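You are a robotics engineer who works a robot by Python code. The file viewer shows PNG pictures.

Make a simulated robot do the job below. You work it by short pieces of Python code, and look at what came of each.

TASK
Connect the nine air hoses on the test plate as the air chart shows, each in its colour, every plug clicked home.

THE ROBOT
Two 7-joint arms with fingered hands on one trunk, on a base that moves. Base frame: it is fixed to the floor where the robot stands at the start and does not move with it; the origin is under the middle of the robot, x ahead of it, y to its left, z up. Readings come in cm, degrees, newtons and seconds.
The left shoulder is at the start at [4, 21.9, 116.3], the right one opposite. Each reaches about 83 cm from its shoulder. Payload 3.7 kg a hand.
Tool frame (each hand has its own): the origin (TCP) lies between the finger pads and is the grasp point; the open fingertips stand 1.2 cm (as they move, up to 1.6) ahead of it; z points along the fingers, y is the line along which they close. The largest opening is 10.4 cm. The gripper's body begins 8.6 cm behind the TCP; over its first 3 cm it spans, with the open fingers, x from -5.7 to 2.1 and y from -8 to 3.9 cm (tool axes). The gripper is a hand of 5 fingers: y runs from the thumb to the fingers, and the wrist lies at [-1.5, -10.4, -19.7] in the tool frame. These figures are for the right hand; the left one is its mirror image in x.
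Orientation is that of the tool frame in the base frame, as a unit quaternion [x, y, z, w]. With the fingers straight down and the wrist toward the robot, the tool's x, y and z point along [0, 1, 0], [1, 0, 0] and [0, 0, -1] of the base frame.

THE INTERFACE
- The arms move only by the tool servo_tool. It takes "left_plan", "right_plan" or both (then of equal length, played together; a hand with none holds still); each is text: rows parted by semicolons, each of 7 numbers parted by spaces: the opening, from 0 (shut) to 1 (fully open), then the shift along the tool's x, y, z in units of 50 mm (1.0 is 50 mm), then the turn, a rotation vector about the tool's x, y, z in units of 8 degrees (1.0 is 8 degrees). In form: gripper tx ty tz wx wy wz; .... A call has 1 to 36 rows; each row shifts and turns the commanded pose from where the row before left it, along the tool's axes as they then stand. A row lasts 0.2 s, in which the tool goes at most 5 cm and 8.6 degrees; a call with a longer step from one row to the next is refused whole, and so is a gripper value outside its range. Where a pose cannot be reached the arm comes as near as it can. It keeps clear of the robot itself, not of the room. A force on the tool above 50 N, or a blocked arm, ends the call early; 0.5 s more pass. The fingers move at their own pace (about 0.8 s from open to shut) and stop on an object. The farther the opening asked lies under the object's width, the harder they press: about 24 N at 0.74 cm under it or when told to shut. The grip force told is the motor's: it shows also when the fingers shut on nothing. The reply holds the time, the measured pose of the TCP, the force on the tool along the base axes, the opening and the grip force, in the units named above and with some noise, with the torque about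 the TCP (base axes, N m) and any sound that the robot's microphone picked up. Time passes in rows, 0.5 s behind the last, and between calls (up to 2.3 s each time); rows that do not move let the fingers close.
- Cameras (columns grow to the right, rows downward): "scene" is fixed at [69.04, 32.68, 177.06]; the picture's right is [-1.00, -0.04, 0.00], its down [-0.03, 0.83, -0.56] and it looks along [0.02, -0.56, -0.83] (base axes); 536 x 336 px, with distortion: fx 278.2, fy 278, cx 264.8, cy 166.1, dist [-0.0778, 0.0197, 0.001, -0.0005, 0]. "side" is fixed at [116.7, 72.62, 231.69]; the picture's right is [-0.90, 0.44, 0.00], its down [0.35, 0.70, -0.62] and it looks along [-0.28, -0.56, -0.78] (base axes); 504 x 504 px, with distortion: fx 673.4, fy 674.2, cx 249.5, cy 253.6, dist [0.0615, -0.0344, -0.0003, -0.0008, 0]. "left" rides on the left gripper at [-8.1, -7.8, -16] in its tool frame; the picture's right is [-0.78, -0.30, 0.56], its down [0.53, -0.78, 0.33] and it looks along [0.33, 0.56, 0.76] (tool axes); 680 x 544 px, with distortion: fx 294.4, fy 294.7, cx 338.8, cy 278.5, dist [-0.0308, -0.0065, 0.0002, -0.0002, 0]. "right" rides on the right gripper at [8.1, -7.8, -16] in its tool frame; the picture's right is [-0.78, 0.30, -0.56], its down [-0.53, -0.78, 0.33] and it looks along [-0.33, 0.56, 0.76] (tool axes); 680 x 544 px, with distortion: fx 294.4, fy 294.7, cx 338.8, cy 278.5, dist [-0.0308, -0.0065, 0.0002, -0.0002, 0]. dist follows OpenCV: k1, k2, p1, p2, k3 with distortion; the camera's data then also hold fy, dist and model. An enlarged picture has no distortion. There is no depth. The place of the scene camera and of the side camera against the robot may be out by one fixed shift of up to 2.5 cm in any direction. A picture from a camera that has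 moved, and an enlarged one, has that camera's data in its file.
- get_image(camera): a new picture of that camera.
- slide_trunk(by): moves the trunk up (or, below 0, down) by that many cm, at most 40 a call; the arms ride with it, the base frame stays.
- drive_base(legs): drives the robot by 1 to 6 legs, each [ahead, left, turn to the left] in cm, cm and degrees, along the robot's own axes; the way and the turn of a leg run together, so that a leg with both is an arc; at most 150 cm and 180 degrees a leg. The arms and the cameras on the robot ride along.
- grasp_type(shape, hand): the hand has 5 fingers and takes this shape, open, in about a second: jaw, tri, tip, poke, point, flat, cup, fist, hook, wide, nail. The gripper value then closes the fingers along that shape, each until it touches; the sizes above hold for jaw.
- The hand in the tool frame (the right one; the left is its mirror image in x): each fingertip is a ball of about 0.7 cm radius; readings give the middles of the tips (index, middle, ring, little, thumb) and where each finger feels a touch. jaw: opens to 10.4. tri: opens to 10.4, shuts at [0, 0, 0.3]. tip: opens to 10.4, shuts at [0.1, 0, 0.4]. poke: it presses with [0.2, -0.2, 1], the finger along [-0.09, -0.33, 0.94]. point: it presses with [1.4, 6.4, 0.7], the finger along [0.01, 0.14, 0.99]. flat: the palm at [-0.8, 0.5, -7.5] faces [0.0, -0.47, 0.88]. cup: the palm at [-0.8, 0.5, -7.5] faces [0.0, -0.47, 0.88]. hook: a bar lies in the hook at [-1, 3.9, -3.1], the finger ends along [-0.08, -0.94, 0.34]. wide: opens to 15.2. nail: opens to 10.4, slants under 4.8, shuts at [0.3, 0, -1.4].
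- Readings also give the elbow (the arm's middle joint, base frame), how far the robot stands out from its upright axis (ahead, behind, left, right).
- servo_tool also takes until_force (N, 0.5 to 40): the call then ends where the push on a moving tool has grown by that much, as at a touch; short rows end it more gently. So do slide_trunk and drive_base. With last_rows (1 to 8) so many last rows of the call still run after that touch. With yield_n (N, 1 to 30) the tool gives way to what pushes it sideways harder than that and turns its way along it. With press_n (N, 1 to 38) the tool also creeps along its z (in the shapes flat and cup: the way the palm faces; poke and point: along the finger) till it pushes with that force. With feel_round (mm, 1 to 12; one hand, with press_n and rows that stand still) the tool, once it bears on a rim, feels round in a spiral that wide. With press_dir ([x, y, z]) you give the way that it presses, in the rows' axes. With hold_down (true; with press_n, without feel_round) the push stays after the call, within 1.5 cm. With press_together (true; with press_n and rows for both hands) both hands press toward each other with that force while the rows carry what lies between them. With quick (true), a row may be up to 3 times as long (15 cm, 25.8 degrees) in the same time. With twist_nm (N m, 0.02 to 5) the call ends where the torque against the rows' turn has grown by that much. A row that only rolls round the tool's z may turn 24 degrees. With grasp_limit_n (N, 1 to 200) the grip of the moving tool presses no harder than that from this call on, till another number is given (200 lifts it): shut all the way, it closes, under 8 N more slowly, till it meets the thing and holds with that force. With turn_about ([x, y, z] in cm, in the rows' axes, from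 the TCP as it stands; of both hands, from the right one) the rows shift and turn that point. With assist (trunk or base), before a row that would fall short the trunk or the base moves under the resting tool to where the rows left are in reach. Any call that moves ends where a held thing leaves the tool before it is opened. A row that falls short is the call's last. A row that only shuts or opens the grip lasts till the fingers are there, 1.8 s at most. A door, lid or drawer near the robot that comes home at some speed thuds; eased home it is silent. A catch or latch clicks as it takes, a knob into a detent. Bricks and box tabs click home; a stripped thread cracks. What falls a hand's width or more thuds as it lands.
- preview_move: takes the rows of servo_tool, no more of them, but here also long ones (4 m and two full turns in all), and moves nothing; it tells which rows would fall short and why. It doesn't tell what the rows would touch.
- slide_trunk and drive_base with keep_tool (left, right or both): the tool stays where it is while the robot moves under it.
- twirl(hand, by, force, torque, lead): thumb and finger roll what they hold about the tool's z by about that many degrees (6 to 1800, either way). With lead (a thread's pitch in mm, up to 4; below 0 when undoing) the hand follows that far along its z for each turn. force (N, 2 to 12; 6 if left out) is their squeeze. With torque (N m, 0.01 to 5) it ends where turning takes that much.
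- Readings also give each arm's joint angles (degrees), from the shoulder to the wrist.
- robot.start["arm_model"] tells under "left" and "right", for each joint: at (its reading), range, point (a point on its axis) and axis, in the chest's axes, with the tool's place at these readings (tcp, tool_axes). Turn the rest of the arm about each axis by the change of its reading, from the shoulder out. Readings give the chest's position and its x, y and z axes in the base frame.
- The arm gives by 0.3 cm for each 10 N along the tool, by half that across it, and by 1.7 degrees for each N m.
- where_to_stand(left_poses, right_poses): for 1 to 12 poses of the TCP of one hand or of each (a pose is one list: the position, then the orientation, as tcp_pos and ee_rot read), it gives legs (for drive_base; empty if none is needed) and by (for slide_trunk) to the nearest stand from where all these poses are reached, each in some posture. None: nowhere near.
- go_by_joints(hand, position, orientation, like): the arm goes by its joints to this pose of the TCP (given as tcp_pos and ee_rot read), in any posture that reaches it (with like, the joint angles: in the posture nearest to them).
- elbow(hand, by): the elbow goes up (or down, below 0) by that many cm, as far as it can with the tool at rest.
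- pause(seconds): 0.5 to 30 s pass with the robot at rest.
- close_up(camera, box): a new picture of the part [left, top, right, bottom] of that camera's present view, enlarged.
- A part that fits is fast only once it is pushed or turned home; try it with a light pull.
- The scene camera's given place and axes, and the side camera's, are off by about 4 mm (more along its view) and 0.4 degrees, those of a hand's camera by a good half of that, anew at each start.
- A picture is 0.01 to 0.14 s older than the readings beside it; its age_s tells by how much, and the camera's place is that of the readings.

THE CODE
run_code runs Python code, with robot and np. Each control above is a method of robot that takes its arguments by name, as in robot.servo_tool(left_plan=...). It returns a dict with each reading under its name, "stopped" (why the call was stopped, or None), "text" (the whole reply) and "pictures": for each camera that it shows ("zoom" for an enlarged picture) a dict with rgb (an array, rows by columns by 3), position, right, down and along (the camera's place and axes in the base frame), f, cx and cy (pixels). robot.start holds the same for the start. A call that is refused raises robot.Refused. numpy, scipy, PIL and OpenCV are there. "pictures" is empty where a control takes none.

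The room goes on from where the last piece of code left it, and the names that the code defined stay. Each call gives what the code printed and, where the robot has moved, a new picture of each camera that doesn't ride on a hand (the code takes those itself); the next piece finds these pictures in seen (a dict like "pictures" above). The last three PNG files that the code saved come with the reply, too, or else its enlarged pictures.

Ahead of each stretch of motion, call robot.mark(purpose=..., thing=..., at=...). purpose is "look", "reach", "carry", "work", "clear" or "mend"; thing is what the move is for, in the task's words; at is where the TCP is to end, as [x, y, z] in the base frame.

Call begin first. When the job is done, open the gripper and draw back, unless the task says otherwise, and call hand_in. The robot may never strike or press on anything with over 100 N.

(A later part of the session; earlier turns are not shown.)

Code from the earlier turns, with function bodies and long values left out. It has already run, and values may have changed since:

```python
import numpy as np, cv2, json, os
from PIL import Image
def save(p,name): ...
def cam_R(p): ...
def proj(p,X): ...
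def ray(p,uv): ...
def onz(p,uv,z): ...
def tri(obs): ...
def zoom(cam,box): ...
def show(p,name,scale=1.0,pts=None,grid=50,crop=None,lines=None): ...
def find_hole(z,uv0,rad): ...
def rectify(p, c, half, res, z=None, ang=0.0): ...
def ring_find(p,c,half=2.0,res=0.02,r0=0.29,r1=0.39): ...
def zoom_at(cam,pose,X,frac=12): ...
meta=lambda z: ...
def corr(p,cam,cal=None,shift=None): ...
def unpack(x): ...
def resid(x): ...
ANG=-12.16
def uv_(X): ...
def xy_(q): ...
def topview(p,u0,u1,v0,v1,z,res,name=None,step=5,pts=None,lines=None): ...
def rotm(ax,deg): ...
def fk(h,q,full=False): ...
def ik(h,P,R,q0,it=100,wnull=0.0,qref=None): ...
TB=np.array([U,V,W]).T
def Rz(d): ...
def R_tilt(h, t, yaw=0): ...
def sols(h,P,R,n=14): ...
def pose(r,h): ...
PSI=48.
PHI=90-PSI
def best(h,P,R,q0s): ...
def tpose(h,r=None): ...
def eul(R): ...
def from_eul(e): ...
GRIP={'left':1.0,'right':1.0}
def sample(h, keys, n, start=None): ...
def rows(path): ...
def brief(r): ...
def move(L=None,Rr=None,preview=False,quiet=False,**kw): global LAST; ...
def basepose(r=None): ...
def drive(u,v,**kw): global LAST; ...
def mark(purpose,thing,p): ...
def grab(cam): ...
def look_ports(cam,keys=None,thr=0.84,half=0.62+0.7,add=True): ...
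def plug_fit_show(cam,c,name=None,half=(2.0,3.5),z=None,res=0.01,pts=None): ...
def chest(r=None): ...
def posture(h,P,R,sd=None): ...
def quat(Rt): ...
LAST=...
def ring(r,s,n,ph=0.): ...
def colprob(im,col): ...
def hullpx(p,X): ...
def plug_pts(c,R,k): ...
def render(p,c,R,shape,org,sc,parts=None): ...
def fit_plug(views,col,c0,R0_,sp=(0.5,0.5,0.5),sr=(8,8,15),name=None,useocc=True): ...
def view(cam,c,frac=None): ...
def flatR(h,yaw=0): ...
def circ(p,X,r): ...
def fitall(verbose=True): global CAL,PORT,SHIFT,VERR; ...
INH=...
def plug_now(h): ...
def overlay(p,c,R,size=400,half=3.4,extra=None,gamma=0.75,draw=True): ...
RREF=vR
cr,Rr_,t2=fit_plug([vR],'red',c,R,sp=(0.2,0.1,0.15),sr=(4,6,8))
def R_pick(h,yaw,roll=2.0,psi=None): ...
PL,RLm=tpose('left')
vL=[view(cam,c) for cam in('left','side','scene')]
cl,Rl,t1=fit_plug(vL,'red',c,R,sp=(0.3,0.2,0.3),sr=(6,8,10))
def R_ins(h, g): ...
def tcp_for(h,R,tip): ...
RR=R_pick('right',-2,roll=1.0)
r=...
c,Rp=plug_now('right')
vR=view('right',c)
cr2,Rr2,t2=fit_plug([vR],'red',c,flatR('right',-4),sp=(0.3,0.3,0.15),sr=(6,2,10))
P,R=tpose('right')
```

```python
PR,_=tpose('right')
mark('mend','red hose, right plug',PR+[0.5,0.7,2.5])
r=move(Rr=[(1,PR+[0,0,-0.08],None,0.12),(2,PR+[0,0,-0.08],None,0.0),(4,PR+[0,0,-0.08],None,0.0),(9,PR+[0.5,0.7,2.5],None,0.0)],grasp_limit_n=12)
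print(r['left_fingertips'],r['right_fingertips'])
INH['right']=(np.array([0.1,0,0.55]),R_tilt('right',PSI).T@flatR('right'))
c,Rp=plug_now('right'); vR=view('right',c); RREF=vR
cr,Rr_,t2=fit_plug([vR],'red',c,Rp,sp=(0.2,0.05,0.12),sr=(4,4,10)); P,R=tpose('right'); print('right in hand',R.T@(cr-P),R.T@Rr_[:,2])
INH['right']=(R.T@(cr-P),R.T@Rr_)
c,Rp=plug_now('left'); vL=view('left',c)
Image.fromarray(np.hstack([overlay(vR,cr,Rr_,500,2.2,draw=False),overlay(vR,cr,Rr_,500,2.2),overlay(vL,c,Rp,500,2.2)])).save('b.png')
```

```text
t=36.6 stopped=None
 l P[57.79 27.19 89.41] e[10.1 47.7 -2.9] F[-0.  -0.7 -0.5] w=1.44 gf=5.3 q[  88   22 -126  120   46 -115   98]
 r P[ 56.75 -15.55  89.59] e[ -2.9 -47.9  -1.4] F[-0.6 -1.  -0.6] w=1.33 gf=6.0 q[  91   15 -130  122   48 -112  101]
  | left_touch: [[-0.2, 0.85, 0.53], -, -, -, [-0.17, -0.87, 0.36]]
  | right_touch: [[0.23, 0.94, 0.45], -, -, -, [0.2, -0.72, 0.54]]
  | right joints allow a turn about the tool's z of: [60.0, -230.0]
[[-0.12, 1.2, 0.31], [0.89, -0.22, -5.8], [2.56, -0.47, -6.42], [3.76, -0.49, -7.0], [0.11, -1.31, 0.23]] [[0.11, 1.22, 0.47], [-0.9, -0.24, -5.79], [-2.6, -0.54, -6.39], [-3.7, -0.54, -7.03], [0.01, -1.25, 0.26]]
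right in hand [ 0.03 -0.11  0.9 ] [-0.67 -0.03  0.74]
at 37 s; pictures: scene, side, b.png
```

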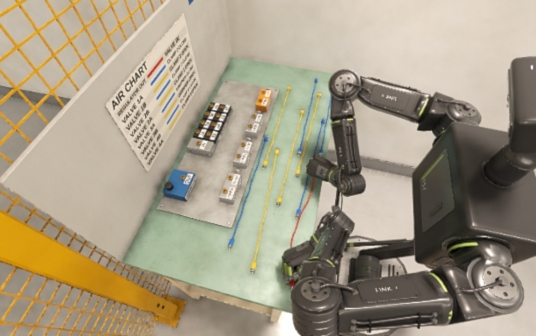

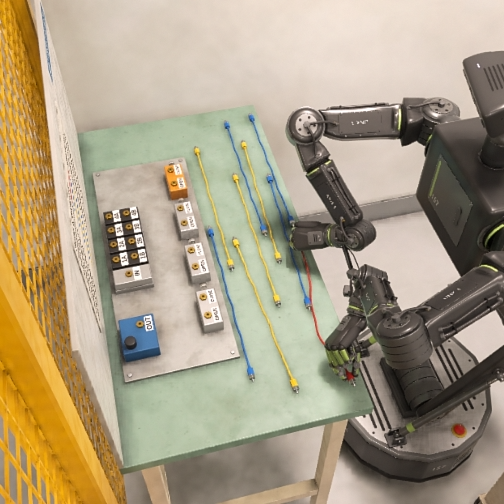

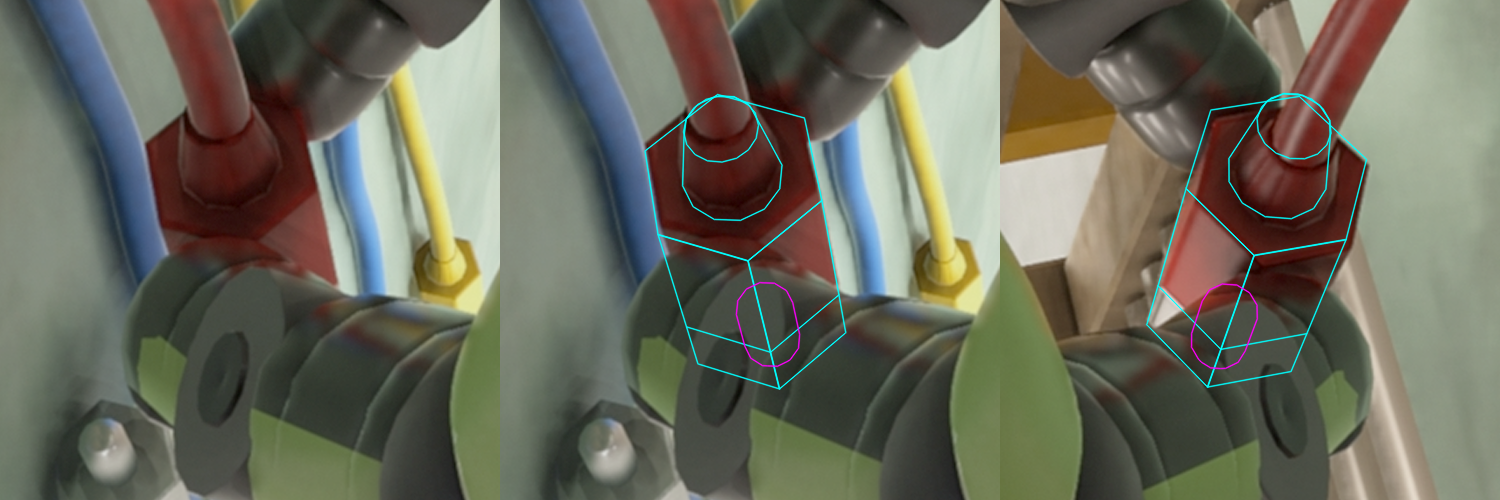

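```python
INH['right']=(np.array([0.1,0,0.55]),R_tilt('right',PSI).T@flatR('right'))
kL=[(5,[63,25,97],R_tilt('left',32,10),None),(16,[78,19,106],R_tilt('left',-PHI,20),None)]
kR=[(5,[62,-13,97],R_tilt('right',32,-5),None),(16,[78,-8,106],R_tilt('right',-PHI,-20),None)]
move(L=kL,Rr=kR,preview=True)
mark('carry','red hose',[78,-8,106])
r=move(L=kL,Rr=kR)
print(r['left_fingertips'],r['right_fingertips'])
save(grab('left'),'a.png'); save(grab('right'),'b.png')
```

```text
left max step 2.5 cm 9.3 deg
right max step 2.5 cm 9.4 deg
every row is in reach
left fingertips at the last pose, as now bent (base frame): [[81.3, 2.1, 105.9], [79.3, 6.7, 109.8], [78.8, 8.3, 109.2], [78.5, 9.5, 108.8], [78.8, 1.9, 105.9]]
right fingertips at the last pose, as now bent (base frame): [[75.9, -24.7, 105.6], [72.0, -28.0, 109.6], [70.9, -29.3, 108.9], [70.1, -30.3, 108.6], [73.7, -23.5, 105.6]]
left max step 2.5 cm 9.3 deg
right max step 2.5 cm 9.4 deg
Traceback (most recent call last):
  File "code40", line 7, in <module>
    r=move(L=kL,Rr=kR)
  File "code19", line 44, in move
    r=robot.servo_tool(**a,**kw); LAST=r
Refused: row 9 steps farther than a row can; nothing moved
at 37 s; pictures: scene, side
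```

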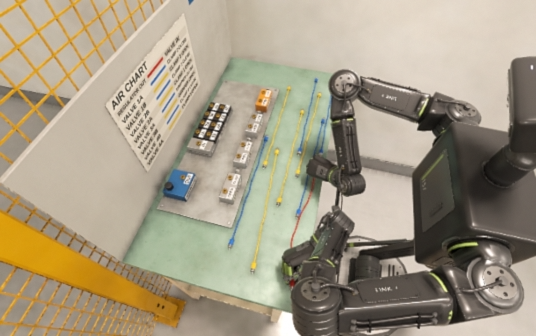

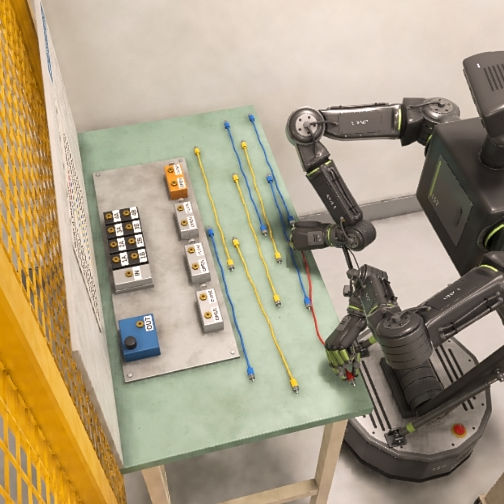

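```python
def move(L=None,Rr=None,preview=False,quiet=False,vmax=4.6,wmax=8.0,**kw):
    global LAST
    n0=max([k[-1][0] for k in (L,Rr) if k]); n=int(np.ceil(n0))
    while True:
        a={}; paths={}; ok=True
        for h,k in(('left',L),('right',Rr)):
            if k:
                k=[(t*n/n0,p,r_,g) for t,p,r_,g in k]
                paths[h]=sample(h,k,n); a[h+'_plan'],ms,mr=rows(paths[h]); ok&=(ms<=vmax and mr<=wmax)
        if ok: break
        n+=1
        if n>36: raise Exception('too many rows')
    if preview:
        r=robot.preview_move(**a); print(n,'rows:',' | '.join(l for l in r['text'].split('\n') if 'fingertips' not in l)); return r['text'].startswith('every row')
    r=robot.servo_tool(**a,**kw); LAST=r
    for h in paths: GRIP[h]=paths[h][-1][2]
    if not quiet: brief(r)
    return r
r=move(L=kL,Rr=kR)
print(r['left_fingertips'],r['right_fingertips'])
save(grab('left'),'a.png'); save(grab('right'),'b.png')
```

```text
t=38.5 stopped=stopped in row 8 (right hand): the held thing left the tool; the commanded pose is now the measured one
 l P[62.83 24.97 96.71] e[ 9.8 32.3  0.1] F[ 0.2 -0.7  0.1] w=1.32 gf=5.3 q[ 100   30 -116  120   54 -103   91]
 r P[ 61.66 -12.78  96.75] e[ -4.9 -32.6   0.3] F[-0.2  0.2  0. ] w=0.00 gf=1.2 q[ 102   26 -118  122   55 -101   92]
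  | left joints allow a turn about the tool's z of: [240.0, -90.0]
  | right joints allow a turn about the tool's z of: [90.0, -240.0]
  | heard: thud, thud
  | stopped in row 8 (right hand): the held thing left the tool; the commanded pose is now the measured one
[[-0.14, 0.63, 0.23], [0.89, -0.22, -5.8], [2.56, -0.47, -6.42], [3.76, -0.49, -7.0], [-0.05, -0.63, 0.07]] [[0.15, 0.89, 0.46], [-0.86, -0.31, -4.69], [-2.47, -0.73, -5.59], [-3.56, -0.87, -6.19], [-0.01, -0.78, 0.23]]
at 39 s; pictures: scene, side, a.png, b.png
```

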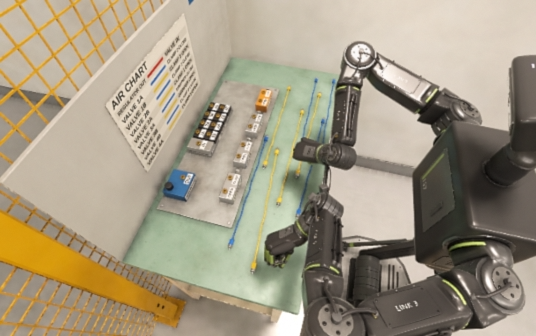

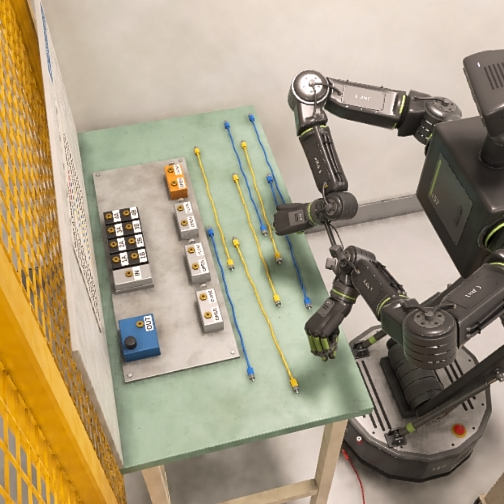

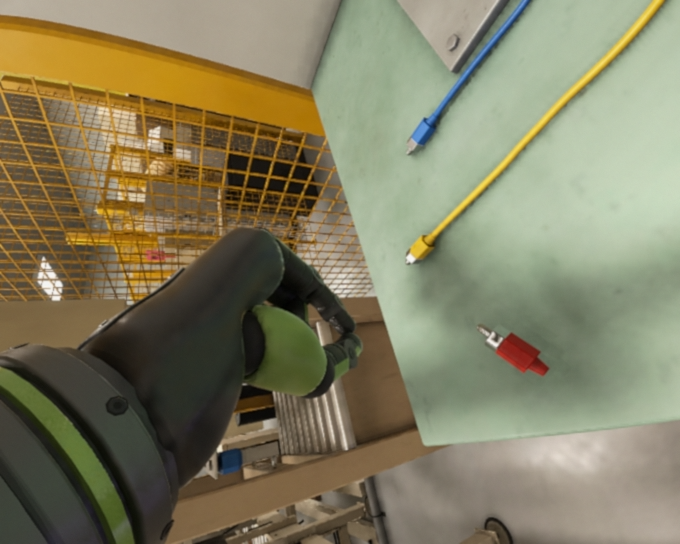

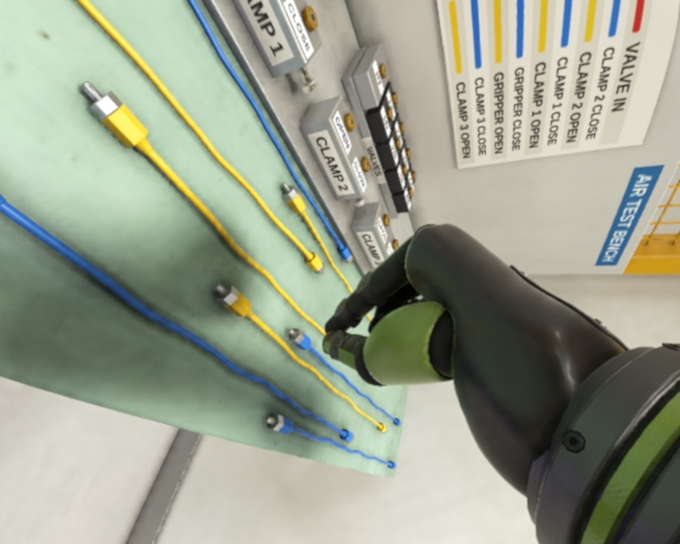

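```python
print(r['text'])
show(zoom('side',[290,380,420,504]),'a.png',1.6,grid=0)
show(zoom('left',[455,300,575,396]),'b.png',1.0,grid=0)
show(zoom('scene',[250,200,440,336]),'c.png',1.6,grid=0)
```

```text
time_s: 38.5
left_tcp_pos: [66.68, 11.18, 96.71]
left_ee_rot: [0.693, 0.665, 0.2, -0.193]
left_force: [0.1, -0.7, 0.1]
left_ft_torque: [-0.01, 0.0, 0.03]
left_grip_width: 1.32
left_gripper_force: 5.3
left_shape: tip
left_fingertips: [[-0.14, 0.63, 0.23], [0.89, -0.22, -5.8], [2.56, -0.47, -6.42], [3.76, -0.49, -7.0], [-0.05, -0.63, 0.07]]
left_joint angles: [99.7, 30.2, -115.5, 120.4, 53.9, -103.1, 90.6]
left_elbow: [58.99, 29.42, 125.42]
right_tcp_pos: [57.58, -25.48, 96.75]
right_ee_rot: [0.772, 0.57, -0.227, 0.165]
right_force: [-0.2, 0.2, 0.0]
right_ft_torque: [0.01, 0.0, 0.03]
right_grip_width: 0.0
right_gripper_force: 1.2
right_shape: tip
right_fingertips: [[0.15, 0.89, 0.46], [-0.86, -0.31, -4.69], [-2.47, -0.73, -5.59], [-3.56, -0.87, -6.19], [-0.01, -0.78, 0.23]]
right_joint angles: [101.7, 25.9, -117.5, 122.5, 54.9, -101.3, 92.3]
right_elbow: [44.77, -39.85, 126.43]
left joints allow a turn about the tool's z of: [240.0, -90.0]
right joints allow a turn about the tool's z of: [90.0, -240.0]
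trunk travel left (down, up): [-45.2, 1.9]
robot x, y, heading: [20.0, 0.55, -12.4]
stands out: [48.6, 30.4, 43.5, 41.3]
chest position: [20.18, 0.57, 121.43]
chest axes: [[0.977, -0.2131, -0.003], [0.2131, 0.977, 0.0], [0.0029, -0.0006, 1.0]]
heard: thud, thud
stopped in row 8 (right hand): the held thing left the tool; the commanded pose is now the measured one
at 40 s; pictures: a.png, b.png, c.png
```

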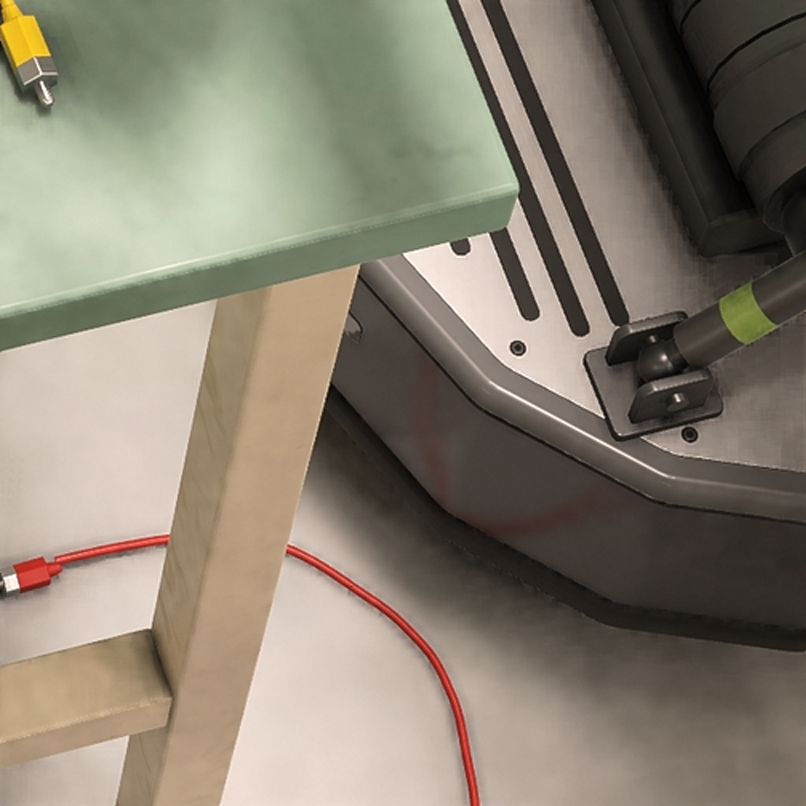

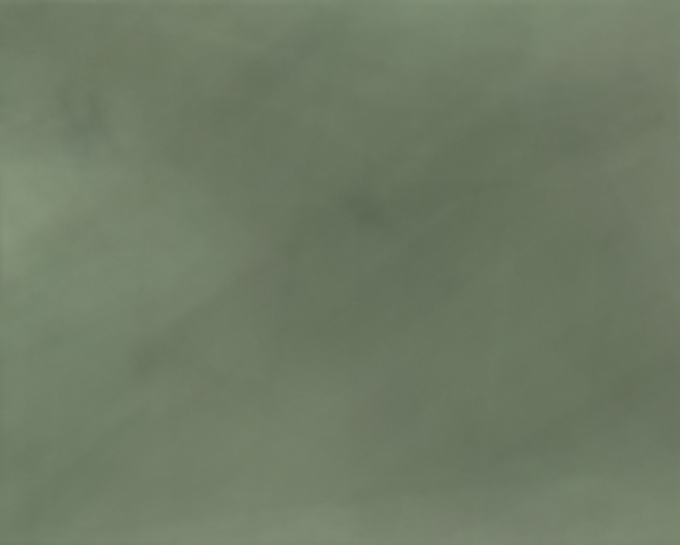

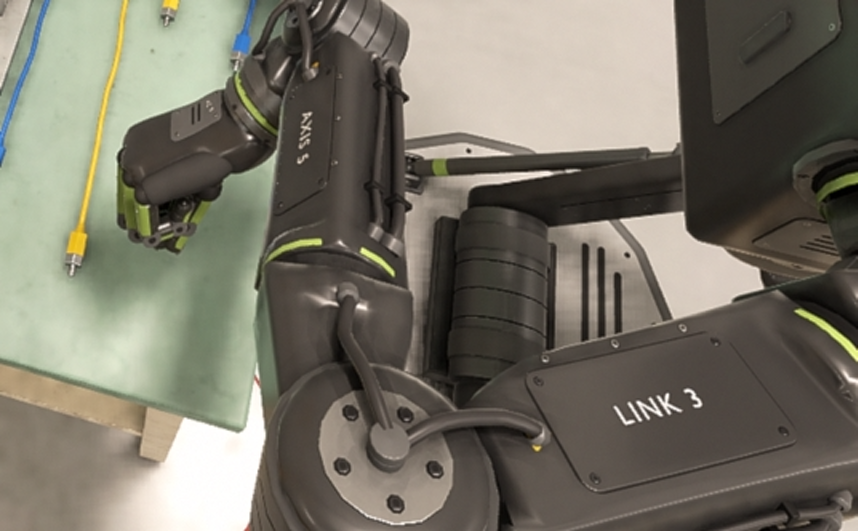

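```python
pd=corr(zoom('side',[250,380,420,504]),'side'); a=topview(pd,20,100,-10,70,0.4,0.125,step=10)
pl=grab('left'); b=topview(corr(pl,'left'),20,100,-10,70,0.4,0.125,step=10)
Image.fromarray(np.hstack([a,b])).save('a.png')
save(pl,'b.png'); save(grab('side'),'c.png')
```

```text
at 40 s; pictures: a.png, b.png, c.png
```

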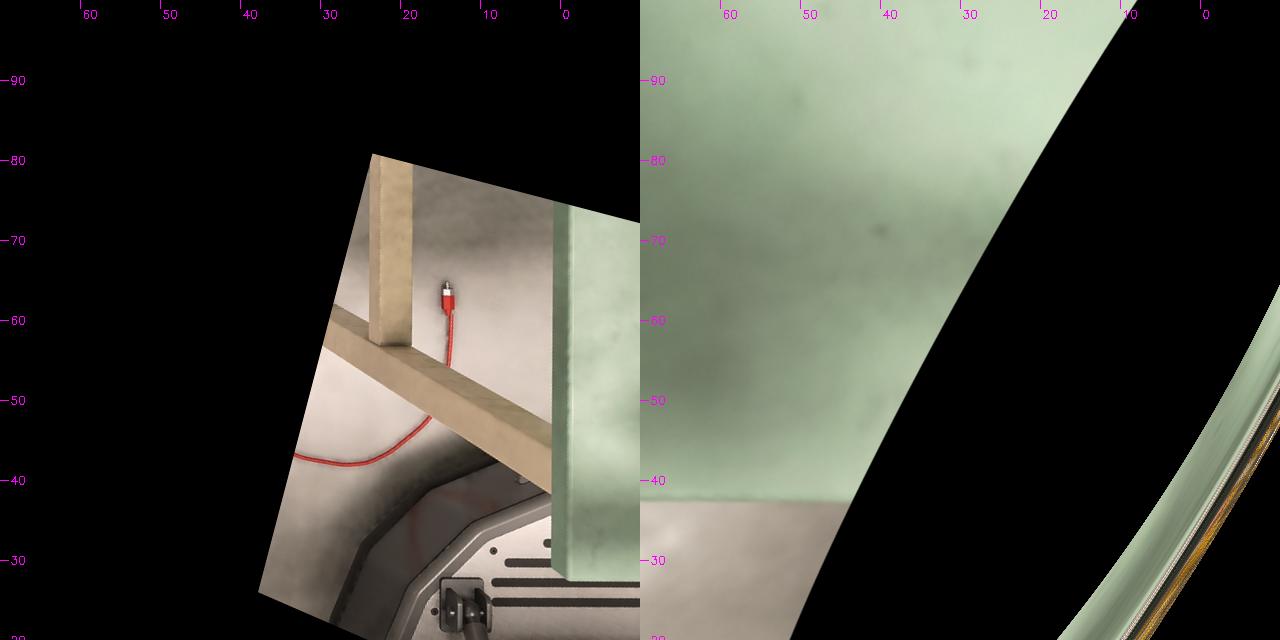

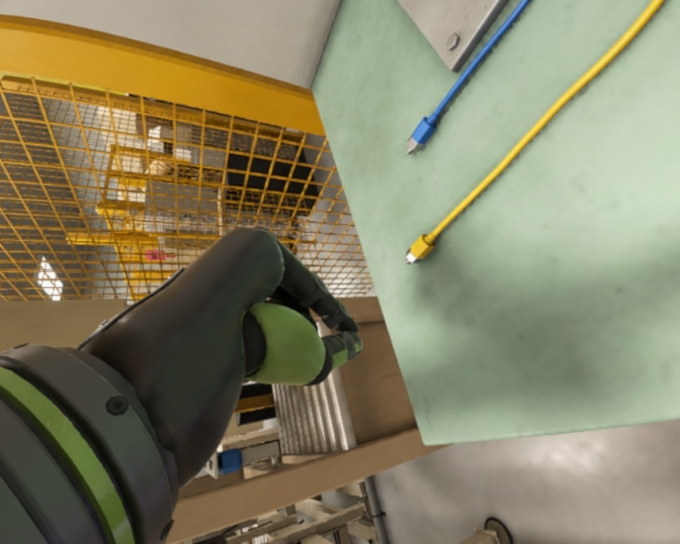

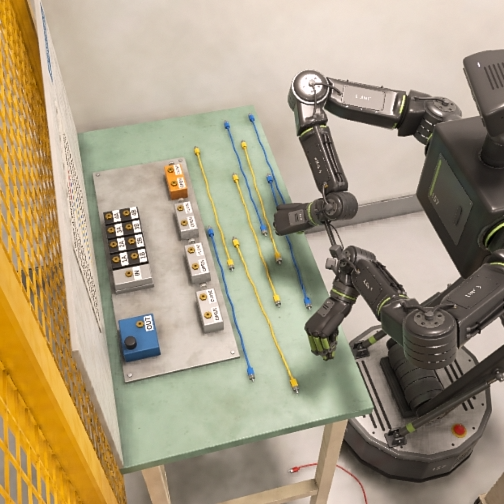

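```python
kL=[(10,[43,45,97],R_tilt('left',10,10),0.3)]
kR=[(10,[43,-32,102],R_tilt('right',-10,-10),0.3)]
if move(L=kL,Rr=kR,preview=True):
    mark('mend','red hose on the floor',[43,45,97])
    r=move(L=kL,Rr=kR)
    print(TB.T@np.array(r['left_elbow']),TB.T@np.array(r['right_elbow']),r['stands out'])
    pl=grab('left'); save(pl,'a.png'); topview(corr(pl,'left'),0,90,0,100,0.4,0.125,'b.png',step=10)
```

```text
10 rows: left hand would fall short: row 5, 6, 7, 8, 9, 10 (row 5: joint 4 at its end (1 is at the shoulder); short by 2.6 cm and 2.0 degrees; the last pose is in reach with the trunk moved by -20.0 cm; with assist the robot looks for a place from which the rows are in reach) | right hand would fall short: row 4, 5, 6, 7, 8, 9, 10 (row 4: joint 4 at its end (1 is at the shoulder); short by 0.4 cm and 1.0 degrees; the last pose is in reach with the trunk moved by -15.0 cm; with assist the robot looks for a place from which the rows are in reach)
at 40 s; pictures: scene, side
```

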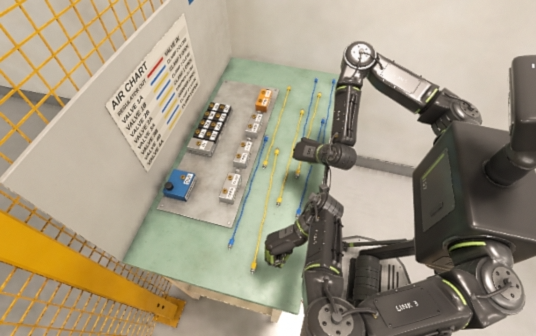

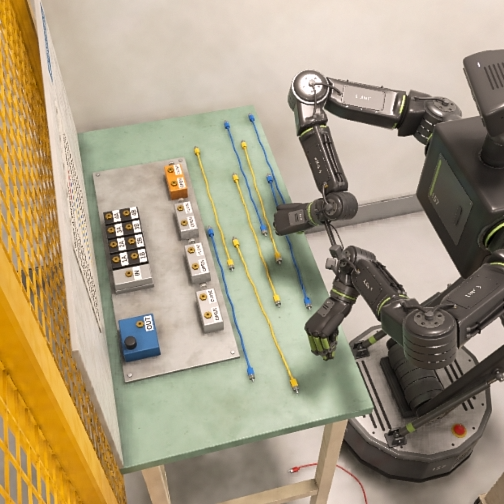

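```python
kL=[(5,[56,44,95],R_tilt('left',30,15),0.2),(9,[47,50,89],R_tilt('left',20,15),0.3),(14,[44,50,72],R_tilt('left',10,10),0.3)]
kR=[(5,[55,-32,96],R_tilt('right',32,-15),0.2),(9,[46,-41,94],R_tilt('right',25,-25),0.3),(14,[41,-42,82],R_tilt('right',20,-25),0.3)]
if move(L=kL,Rr=kR,preview=True):
    mark('mend','red hose on the floor',[44,50,72])
    r=move(L=kL,Rr=kR)
    print(TB.T@np.array(r['left_elbow']),TB.T@np.array(r['right_elbow']),r['stands out'])
    pl=grab('left'); save(pl,'a.png'); topview(corr(pl,'left'),0,90,0,100,0.4,0.125,'b.png',step=10)
```

```text
17 rows: every row is in reach
t=44.3 stopped=None
 l P[43.95 50.37 72.06] e[10.1 10.5 -0.4] F[-0.6 -0.3 -0.2] w=3.03 gf=0.0 q[  53   85 -126  113  -24  -46  117]
 r P[ 41.17 -42.3   81.92] e[-24.8 -20.2  -0.1] F[-0.8  0.1  0.3] w=3.09 gf=0.1 q[  65   98 -124  133   -2  -67   96]
  | left joints allow a turn about the tool's z of: [40.0, -130.0]
  | right joints allow a turn about the tool's z of: [90.0, -50.0]
[ 26.07  58.12 117.44] [ 19.91 -48.53 121.6 ] [29.4, 30.8, 59.9, 60.4]
at 44 s; pictures: scene, side, a.png, b.png
```

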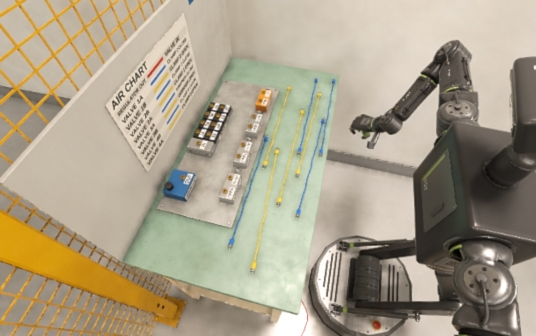

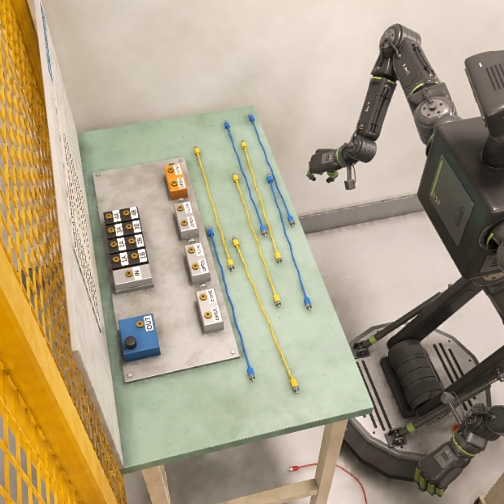

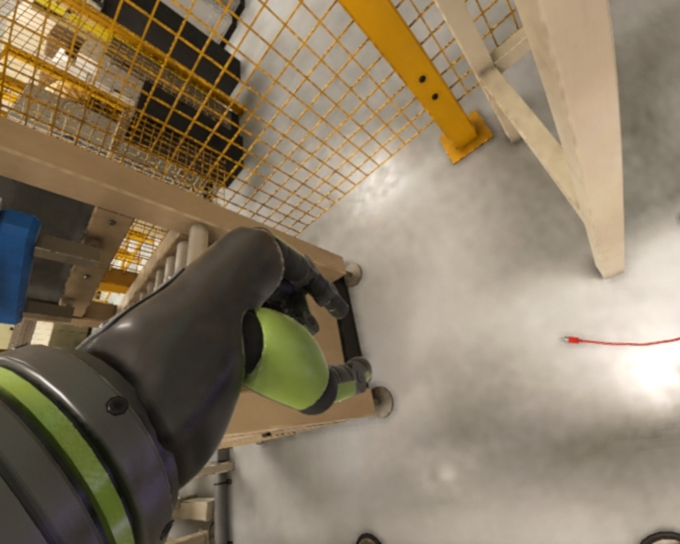

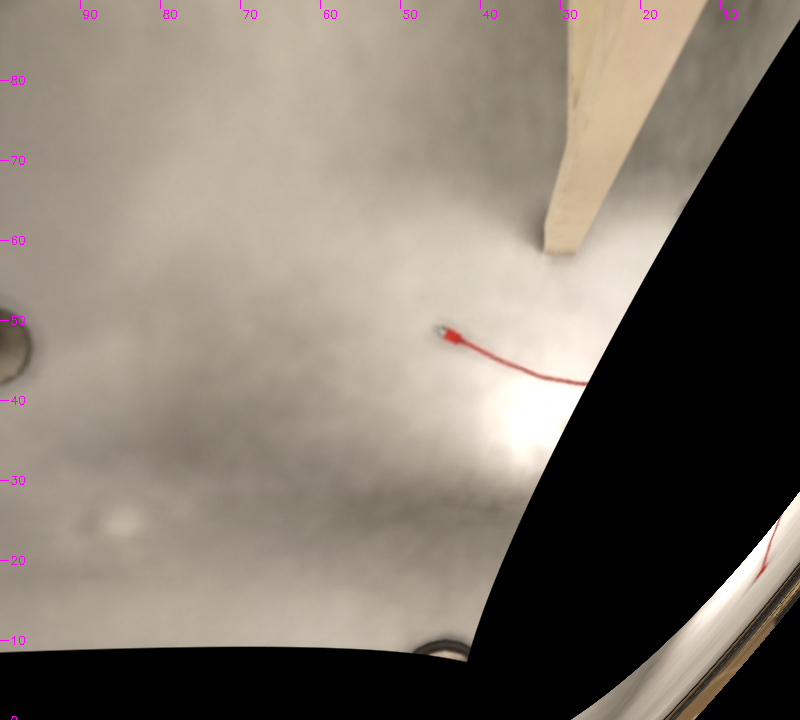

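```python
mark('mend','red hose on the floor',[44,50,72])
LAST=robot.grasp_type(shape='nail',hand='left'); GRIP['left']=1.0; brief(LAST); print(LAST['left_fingertips'])
cF=np.array([48.1,43.3,0.7]); v=view('left',cF,frac=12)
cF,RF,t=fit_plug([v],'red',cF,flatR('left',-27),sp=(0.05,1,1),sr=(10,1,3),name='a.png'); print(cF,RF[:,2])
yawF=np.degrees(np.arctan2(-RF[0,2],RF[1,2])); print(yawF)
for (bu,bv) in((19.45,4.74),(25,8),(27,12),(29,10),(25,14)):
    for psi in(0,15,25):
        R=R_tilt('left',psi,yawF); P=cF+[0,0,0.1]-R@np.array([-0.3,0,-1.7]); rel=P-[bu,bv,76.4]
        wr=rel+R@np.array([1.5,-10.4,-19.7]); cam=rel+R@np.array([-8.1,-7.8,-16])
        b=best('left',rel,R,[[10,20,-120,30,-20,-40,90],[20,10,-30,30,0,-40,20]])
        print(bu,bv,psi,'sw %.1f'%np.linalg.norm(wr-[3.8,22,0]),'wr r %.1f'%np.hypot(*wr[:2]),'cam r %.1f z %.1f'%(np.hypot(*cam[:2]),cam[2]+76.4),None if b is None else b[1].round())
```

```text
t=45.2 stopped=None
 l P[43.97 50.36 72.07] e[10.1 10.5 -0.4] F[-0.8  0.2  0.4] w=10.21 gf=0.2 q[  53   84 -126  113  -24  -46  117]
 r P[ 40.88 -42.3   82.01] e[-24.8 -20.2  -0.1] F[-1.2 -0.5 -0.2] w=3.09 gf=0.1 q[  65   98 -124  134   -2  -67   96]
[[-0.01, 5.7, 0.35], [0.95, -0.27, -4.72], [2.49, -0.69, -5.57], [3.63, -0.8, -6.19], [0.0, -5.88, 0.21]]
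[47.63 43.37  0.68] [0.45 0.89 0.01]
-26.555059390047273
19.45 4.74 0 sw 64.0 wr r 49.0 cam r 39.3 z 15.1 None
19.45 4.74 15 sw 62.2 wr r 44.3 cam r 35.9 z 12.6 None
19.45 4.74 25 sw 61.9 wr r 41.2 cam r 34.0 z 10.4 None
25 8 0 sw 61.7 wr r 44.0 cam r 34.1 z 15.1 None
25 8 15 sw 60.3 wr r 39.3 cam r 30.7 z 12.6 [ -4.  19. -17.  26. -14.  23.   8.]
25 8 25 sw 60.3 wr r 36.3 cam r 28.8 z 10.4 [  5.  25. -82.  27. -91. -35. 139.]
27 12 0 sw 60.3 wr r 39.5 cam r 29.7 z 15.1 [  2.  26. -61.  27.  21.  27.  19.]
27 12 15 sw 59.2 wr r 34.9 cam r 26.3 z 12.6 [-12.  14.  -7.  36. -25.  19.   9.]
27 12 25 sw 59.4 wr r 31.9 cam r 24.4 z 10.4 [  1.  25. -76.  35. -87. -37. 126.]
29 10 0 sw 60.6 wr r 40.9 cam r 31.0 z 15.1 [  1.  27. -61.  23.  20.  31.  21.]
29 10 15 sw 59.5 wr r 36.3 cam r 27.6 z 12.6 [-13.  16.  -7.  35. -23.  22.   9.]
29 10 25 sw 59.6 wr r 33.3 cam r 25.8 z 10.4 [ -1.  26. -79.  33. -89. -39. 131.]
25 14 0 sw 60.1 wr r 38.3 cam r 28.6 z 15.1 [  3.  25. -62.  29.  22.  23.  18.]
25 14 15 sw 59.1 wr r 33.6 cam r 25.2 z 12.6 [-10.  12.  -7.  37. -26.  16.   9.]
25 14 25 sw 59.3 wr r 30.6 cam r 23.3 z 10.4 [  2.  23. -74.  36. -85. -35. 121.]
at 45 s; pictures: scene, side, a.png
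```

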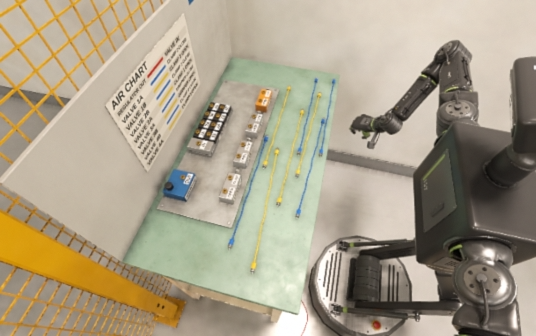

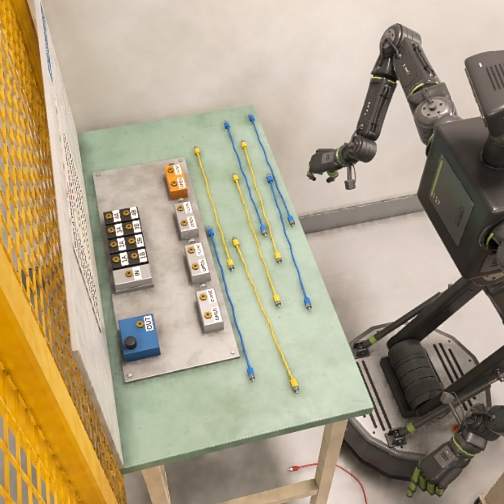

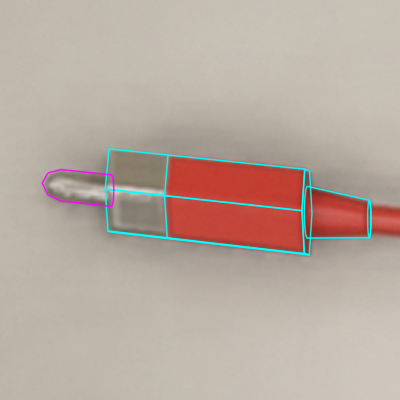

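```python
r=move(L=[(4,[44,49,70],R_tilt('left',15,0),0.2),(6,[44,49,70],R_tilt('left',15,0),0.2)]); print(r['left_fingertips'])
P,R=pose(LAST,'left'); X=P+R@np.array([0,0,-1.5])
ims=[]
for cam in('side','left'):
    p=corr(grab(cam),cam); z=zoom_at(cam,p,X,frac=12 if cam=='side' else 7)
    if z is None: continue
    z=corr(z,cam); im=np.asarray(z['rgb']).astype(np.float32); im=(255*(im/255)**0.65).astype(np.uint8)
    for i in(0,4): cv2.polylines(im,[np.round(circ(z,P+R@np.array(r['left_fingertips'][i]),0.7)).astype(np.int32)],True,(255,0,255),1,cv2.LINE_AA)
    ims.append(cv2.resize(im,None,fx=800/im.shape[0],fy=800/im.shape[0],interpolation=cv2.INTER_CUBIC))
for i,im in enumerate(ims): Image.fromarray(im).save('ab'[i]+'.png')
c0=np.array([62.3,14.1,0.7]); v=view('side',c0,frac=12); c0,R0f,t=fit_plug([v],'red',c0,flatR('left',-88),sp=(0.05,1,1),sr=(10,1,20)); print(R0f)
Image.fromarray(np.hstack([overlay(v,c0,R0f,draw=False),t[0]])).save('c.png')
```

```text
t=46.9 stopped=None
 l P[44.04 48.89 70.06] e[-0.  14.8  0.3] F[-0.2 -0.6 -1.4] w=2.66 gf=3.9 q[  51   79 -127  110  -29  -48  113]
 r P[ 40.89 -42.3   82.  ] e[-24.8 -20.2  -0.1] F[ 1.1  0.2 -0.6] w=3.09 gf=0.0 q[  65   98 -124  134   -2  -67   96]
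  | left_mean force: [0.18, 0.14, -0.38]
  | right_mean force: [0.0, 0.35, 0.28]
  | left joints allow a turn about the tool's z of: [290.0, -140.0]
[[-0.32, 1.67, -1.53], [0.87, -0.37, -4.79], [2.49, -0.69, -5.57], [3.63, -0.8, -6.19], [-0.16, -2.29, -1.5]]
[[ 0.   -0.02  1.  ]
 [ 0.13 -0.99 -0.02]
 [ 0.99  0.13  0.  ]]
at 47 s; pictures: scene, side, a.png, b.png, c.png
```

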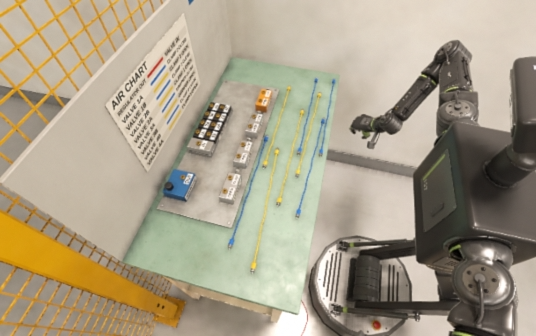

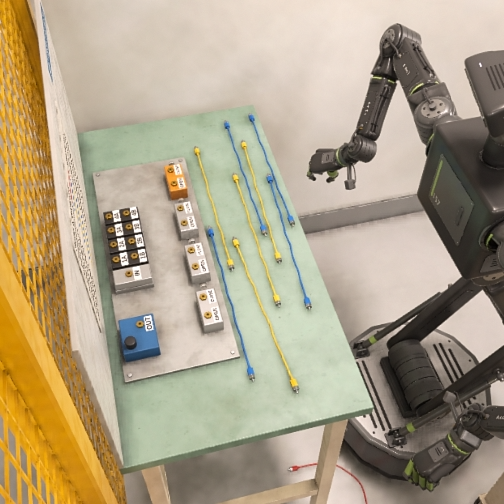

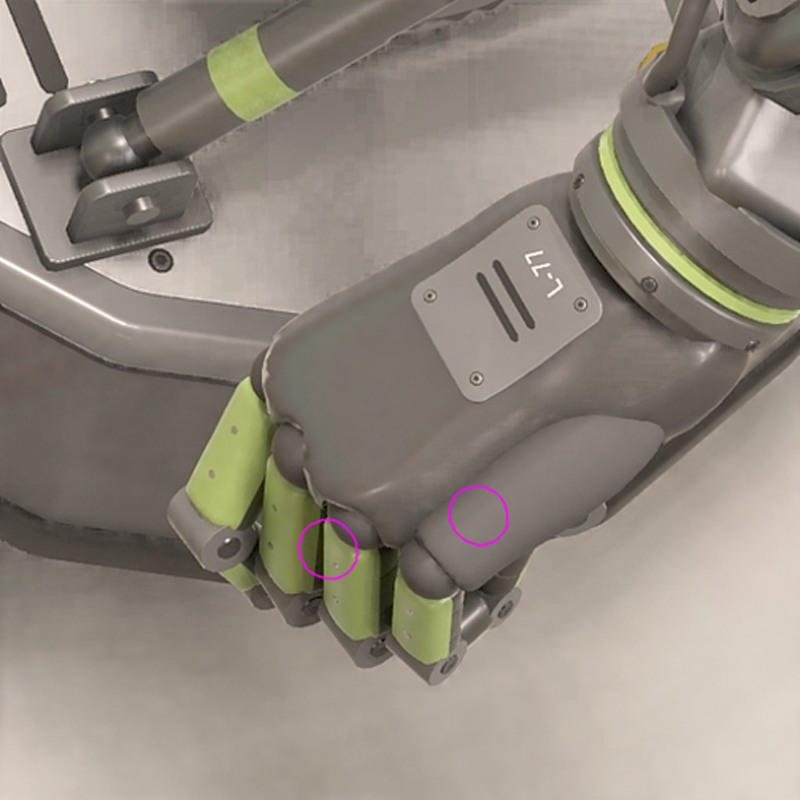

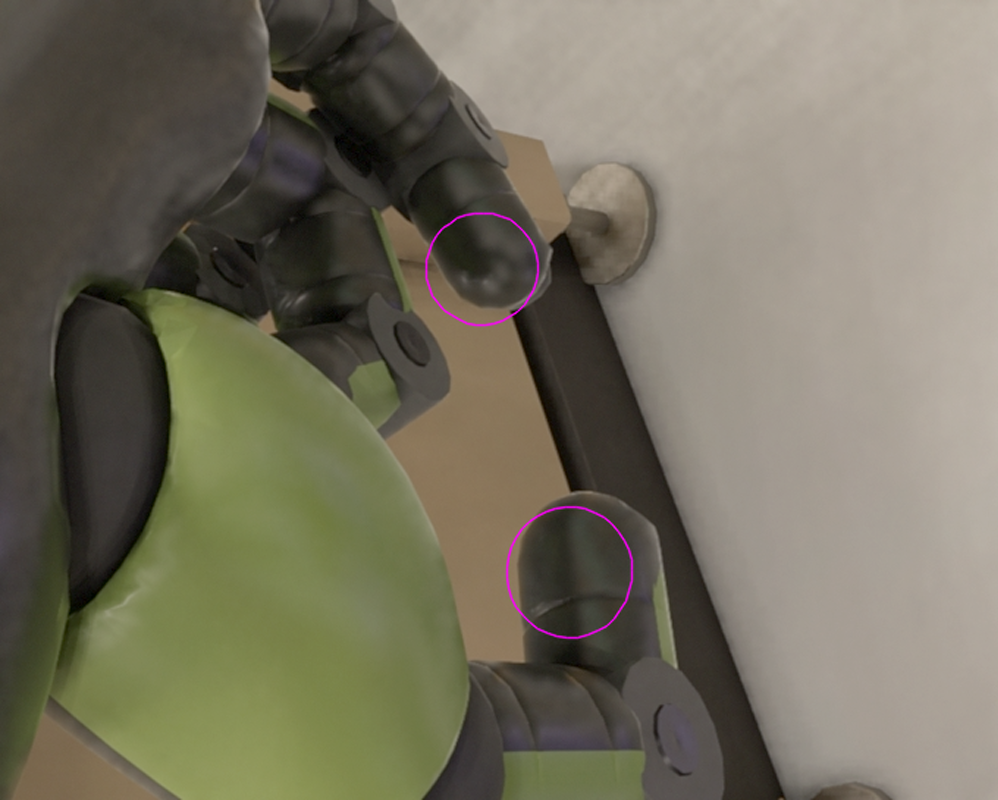

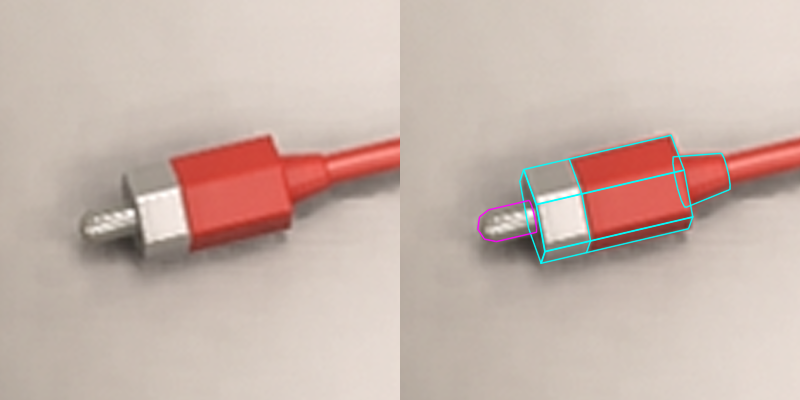

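```python
def drive(u,v,head=0.,**kw):
    global LAST
    P,hd=basepose(); d=Rz(-hd)@(TB@(np.array([u,v,0])-P)); th=ANG+head-hd
    if abs(th)<0.6: th=0
    if th:
        t=np.radians(th); A=np.array([[np.sin(t),-(1-np.cos(t))],[1-np.cos(t),np.sin(t)]])/t; d[:2]=np.linalg.solve(A,d[:2])
    LAST=robot.drive_base(legs=[[float(d[0]),float(d[1]),float(th)]],**kw); print('base',basepose(),LAST['chest position']); brief(LAST)
mark('mend','red hose on the floor',[44,49,70])
drive(20.5,11,-18,keep_tool='left')
print(TB.T@np.array(LAST['left_elbow']),TB.T@np.array(LAST['right_elbow']),LAST['stands out'],LAST['trunk travel left (down, up)'])
save(grab('left'),'a.png');save(grab('right'),'b.png')
```

```text
base (array([20.21, 10.17,  0.  ]), -27.2) [21.52, 5.74, 121.26]
t=51.6 stopped=stopped in leg 1: the robot was blocked (the scanner: something stands in the base's way); the commanded pose is now the measured one
 l P[44.2 49.  70. ] e[-0.3 14.9  0.1] F[-0.3  0.3 -0.2] w=2.09 gf=0.0 q[  36   79 -129  117  -34  -68  129]
 r P[ 28.86 -40.93  81.85] e[-39.4 -20.2  -0. ] F[-0.3 -0.3 -0.3] w=3.09 gf=0.1 q[  65   98 -124  134   -2  -67   96]
  | stops so far: 1
  | stopped in leg 1: the robot was blocked (the scanner: something stands in the base's way); the commanded pose is now the measured one
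[ 40.73  59.46 114.58] [  7.07 -41.86 121.76] [27.2, 30.8, 59.8, 60.5] [-45.0, 2.2]
at 52 s; pictures: scene, side, a.png, b.png
```

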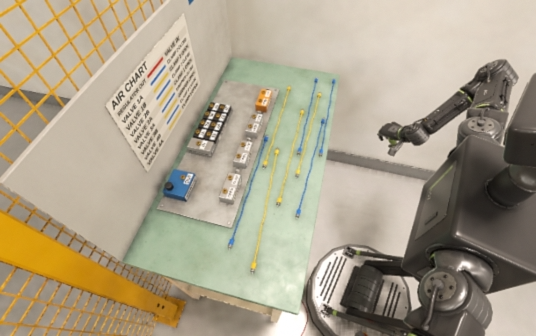

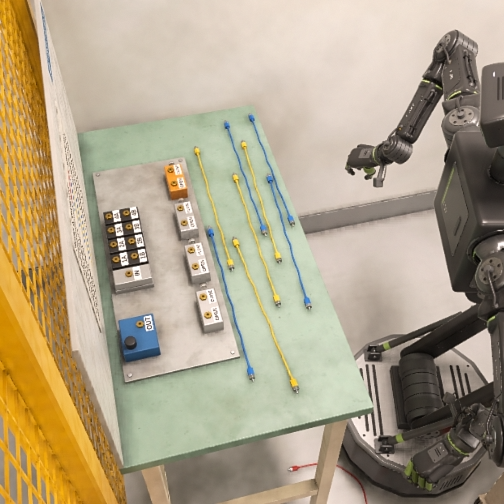

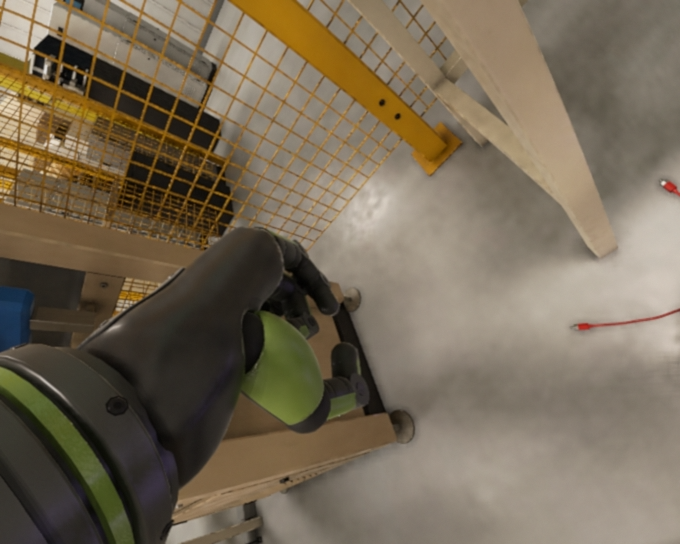

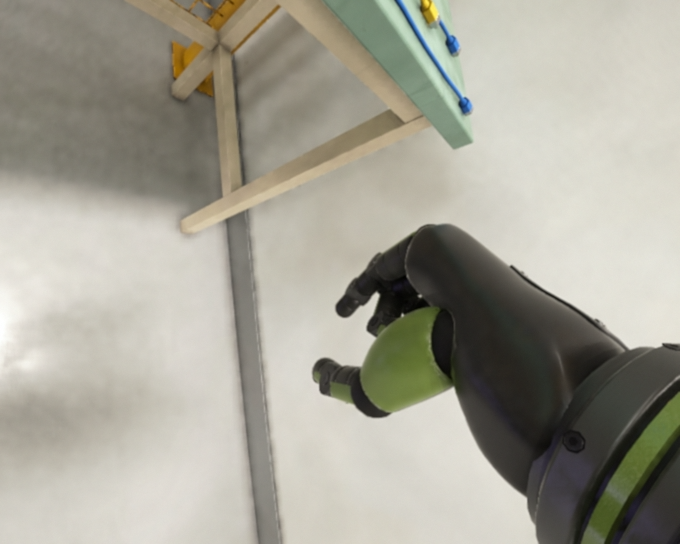

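```python
NPIN={'left':np.array([-0.25,-0.15,-1.5]),'right':np.array([0.25,-0.15,-1.5])}
c,A=chest(); c=c-[0,0,45]
for psi in(0,10,15,20,25,30):
    R=R_tilt('left',psi,yawF); P=cF+[0,0,0.1]-R@NPIN['left']; rel=A.T@(TB@P-c); Rc=A.T@TB@R
    wr=rel+Rc@np.array([1.5,-10.4,-19.7]); cam=rel+Rc@np.array([-8.1,-7.8,-16])
    b=best('left',rel,Rc,[[10,20,-120,30,-20,-40,90]])
    print(psi,'sw %.1f'%np.linalg.norm(wr-[3.8,22,0]),'wr r %.1f'%np.hypot(*wr[:2]),'cam r %.1f z %.1f'%(np.hypot(*cam[:2]),cam[2]+76.4),None if b is None else b[1].round())
R=R_tilt('left',18,yawF); P=cF+[0,0,0.1]-R@NPIN['left']
print(robot.where_to_stand(left_poses=[[float(x) for x in TB@P]+quat(R)])['text'])
```

```text
0 sw 61.2 wr r 43.9 cam r 34.4 z 15.4 None
10 sw 60.1 wr r 40.7 cam r 32.0 z 13.8 [  4.  31. -89.  28. -94. -34. 168.]
15 sw 59.9 wr r 39.1 cam r 30.9 z 12.9 [  1.  31. -80.  31. -90. -33. 154.]
20 sw 59.8 wr r 37.6 cam r 29.9 z 11.9 [ -1.  29. -73.  32. -87. -34. 143.]
25 sw 59.8 wr r 36.0 cam r 29.0 z 10.7 [ -2.  27. -70.  31. -84. -37. 134.]
30 sw 60.1 wr r 34.6 cam r 28.2 z 9.5 [ -2.  24. -69.  29. -81. -40. 128.]
legs: None
by: None
at 52 s; pictures: scene, side
```

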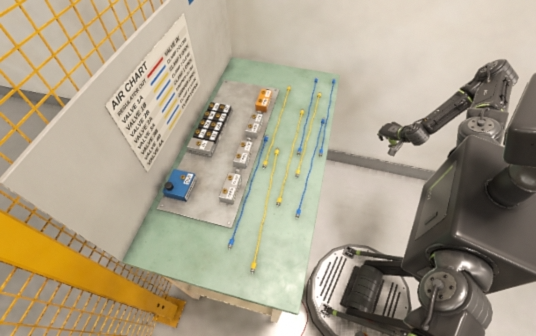

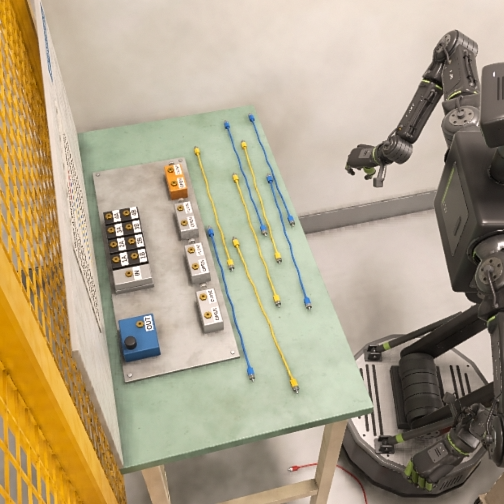

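```python
for psi in(0,15,30):
    for dz in(0.1,1.2,3,6):
        R=R_tilt('left',psi,yawF); P=cF+[0,0,dz]-R@NPIN['left']
        print(psi,dz,P,robot.where_to_stand(left_poses=[[float(x) for x in TB@P]+quat(R)])['text'].replace('\n',' '))
R=R_tilt('left',15,yawF); P=cF+[0,0,0.1]-R@NPIN['left']
move(L=[(25,P,R,0.24)],preview=True)
```

```text
0 0.1 [47.88 43.52 -0.72] legs: None by: None
0 1.2 [47.88 43.52  0.38] legs: None by: None
0 3 [47.88 43.52  2.18] legs: None by: None
0 6 [47.88 43.52  5.18] legs: [[7.5, 7.5, 0.0], [0.0, 0.0, 15.0]] by: -40.0
15 0.1 [48.05 43.86 -0.6 ] legs: None by: None
15 1.2 [48.05 43.86  0.5 ] legs: None by: None
15 3 [48.05 43.86  2.3 ] legs: None by: None
15 6 [48.05 43.86  5.3 ] legs: [[7.5, 7.5, 0.0], [0.0, 0.0, 15.0]] by: -40.0
30 0.1 [48.2  44.16 -0.39] legs: None by: None
30 1.2 [48.2  44.16  0.71] legs: None by: None
30 3 [48.2  44.16  2.51] legs: None by: None
30 6 [48.2  44.16  5.51] legs: None by: None
25 rows: left hand would fall short: row 11, 12, 13, 14, 15, 16, 17, 18, 19, 20, 21, 22, 23, 24, 25 (row 11: joint 7 at its end (1 is at the shoulder); short by 1.6 cm and 1.0 degrees; no clear posture reaches the last pose from here; with assist the robot looks for a place from which the rows are in reach)
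at 52 s; pictures: scene, side
```

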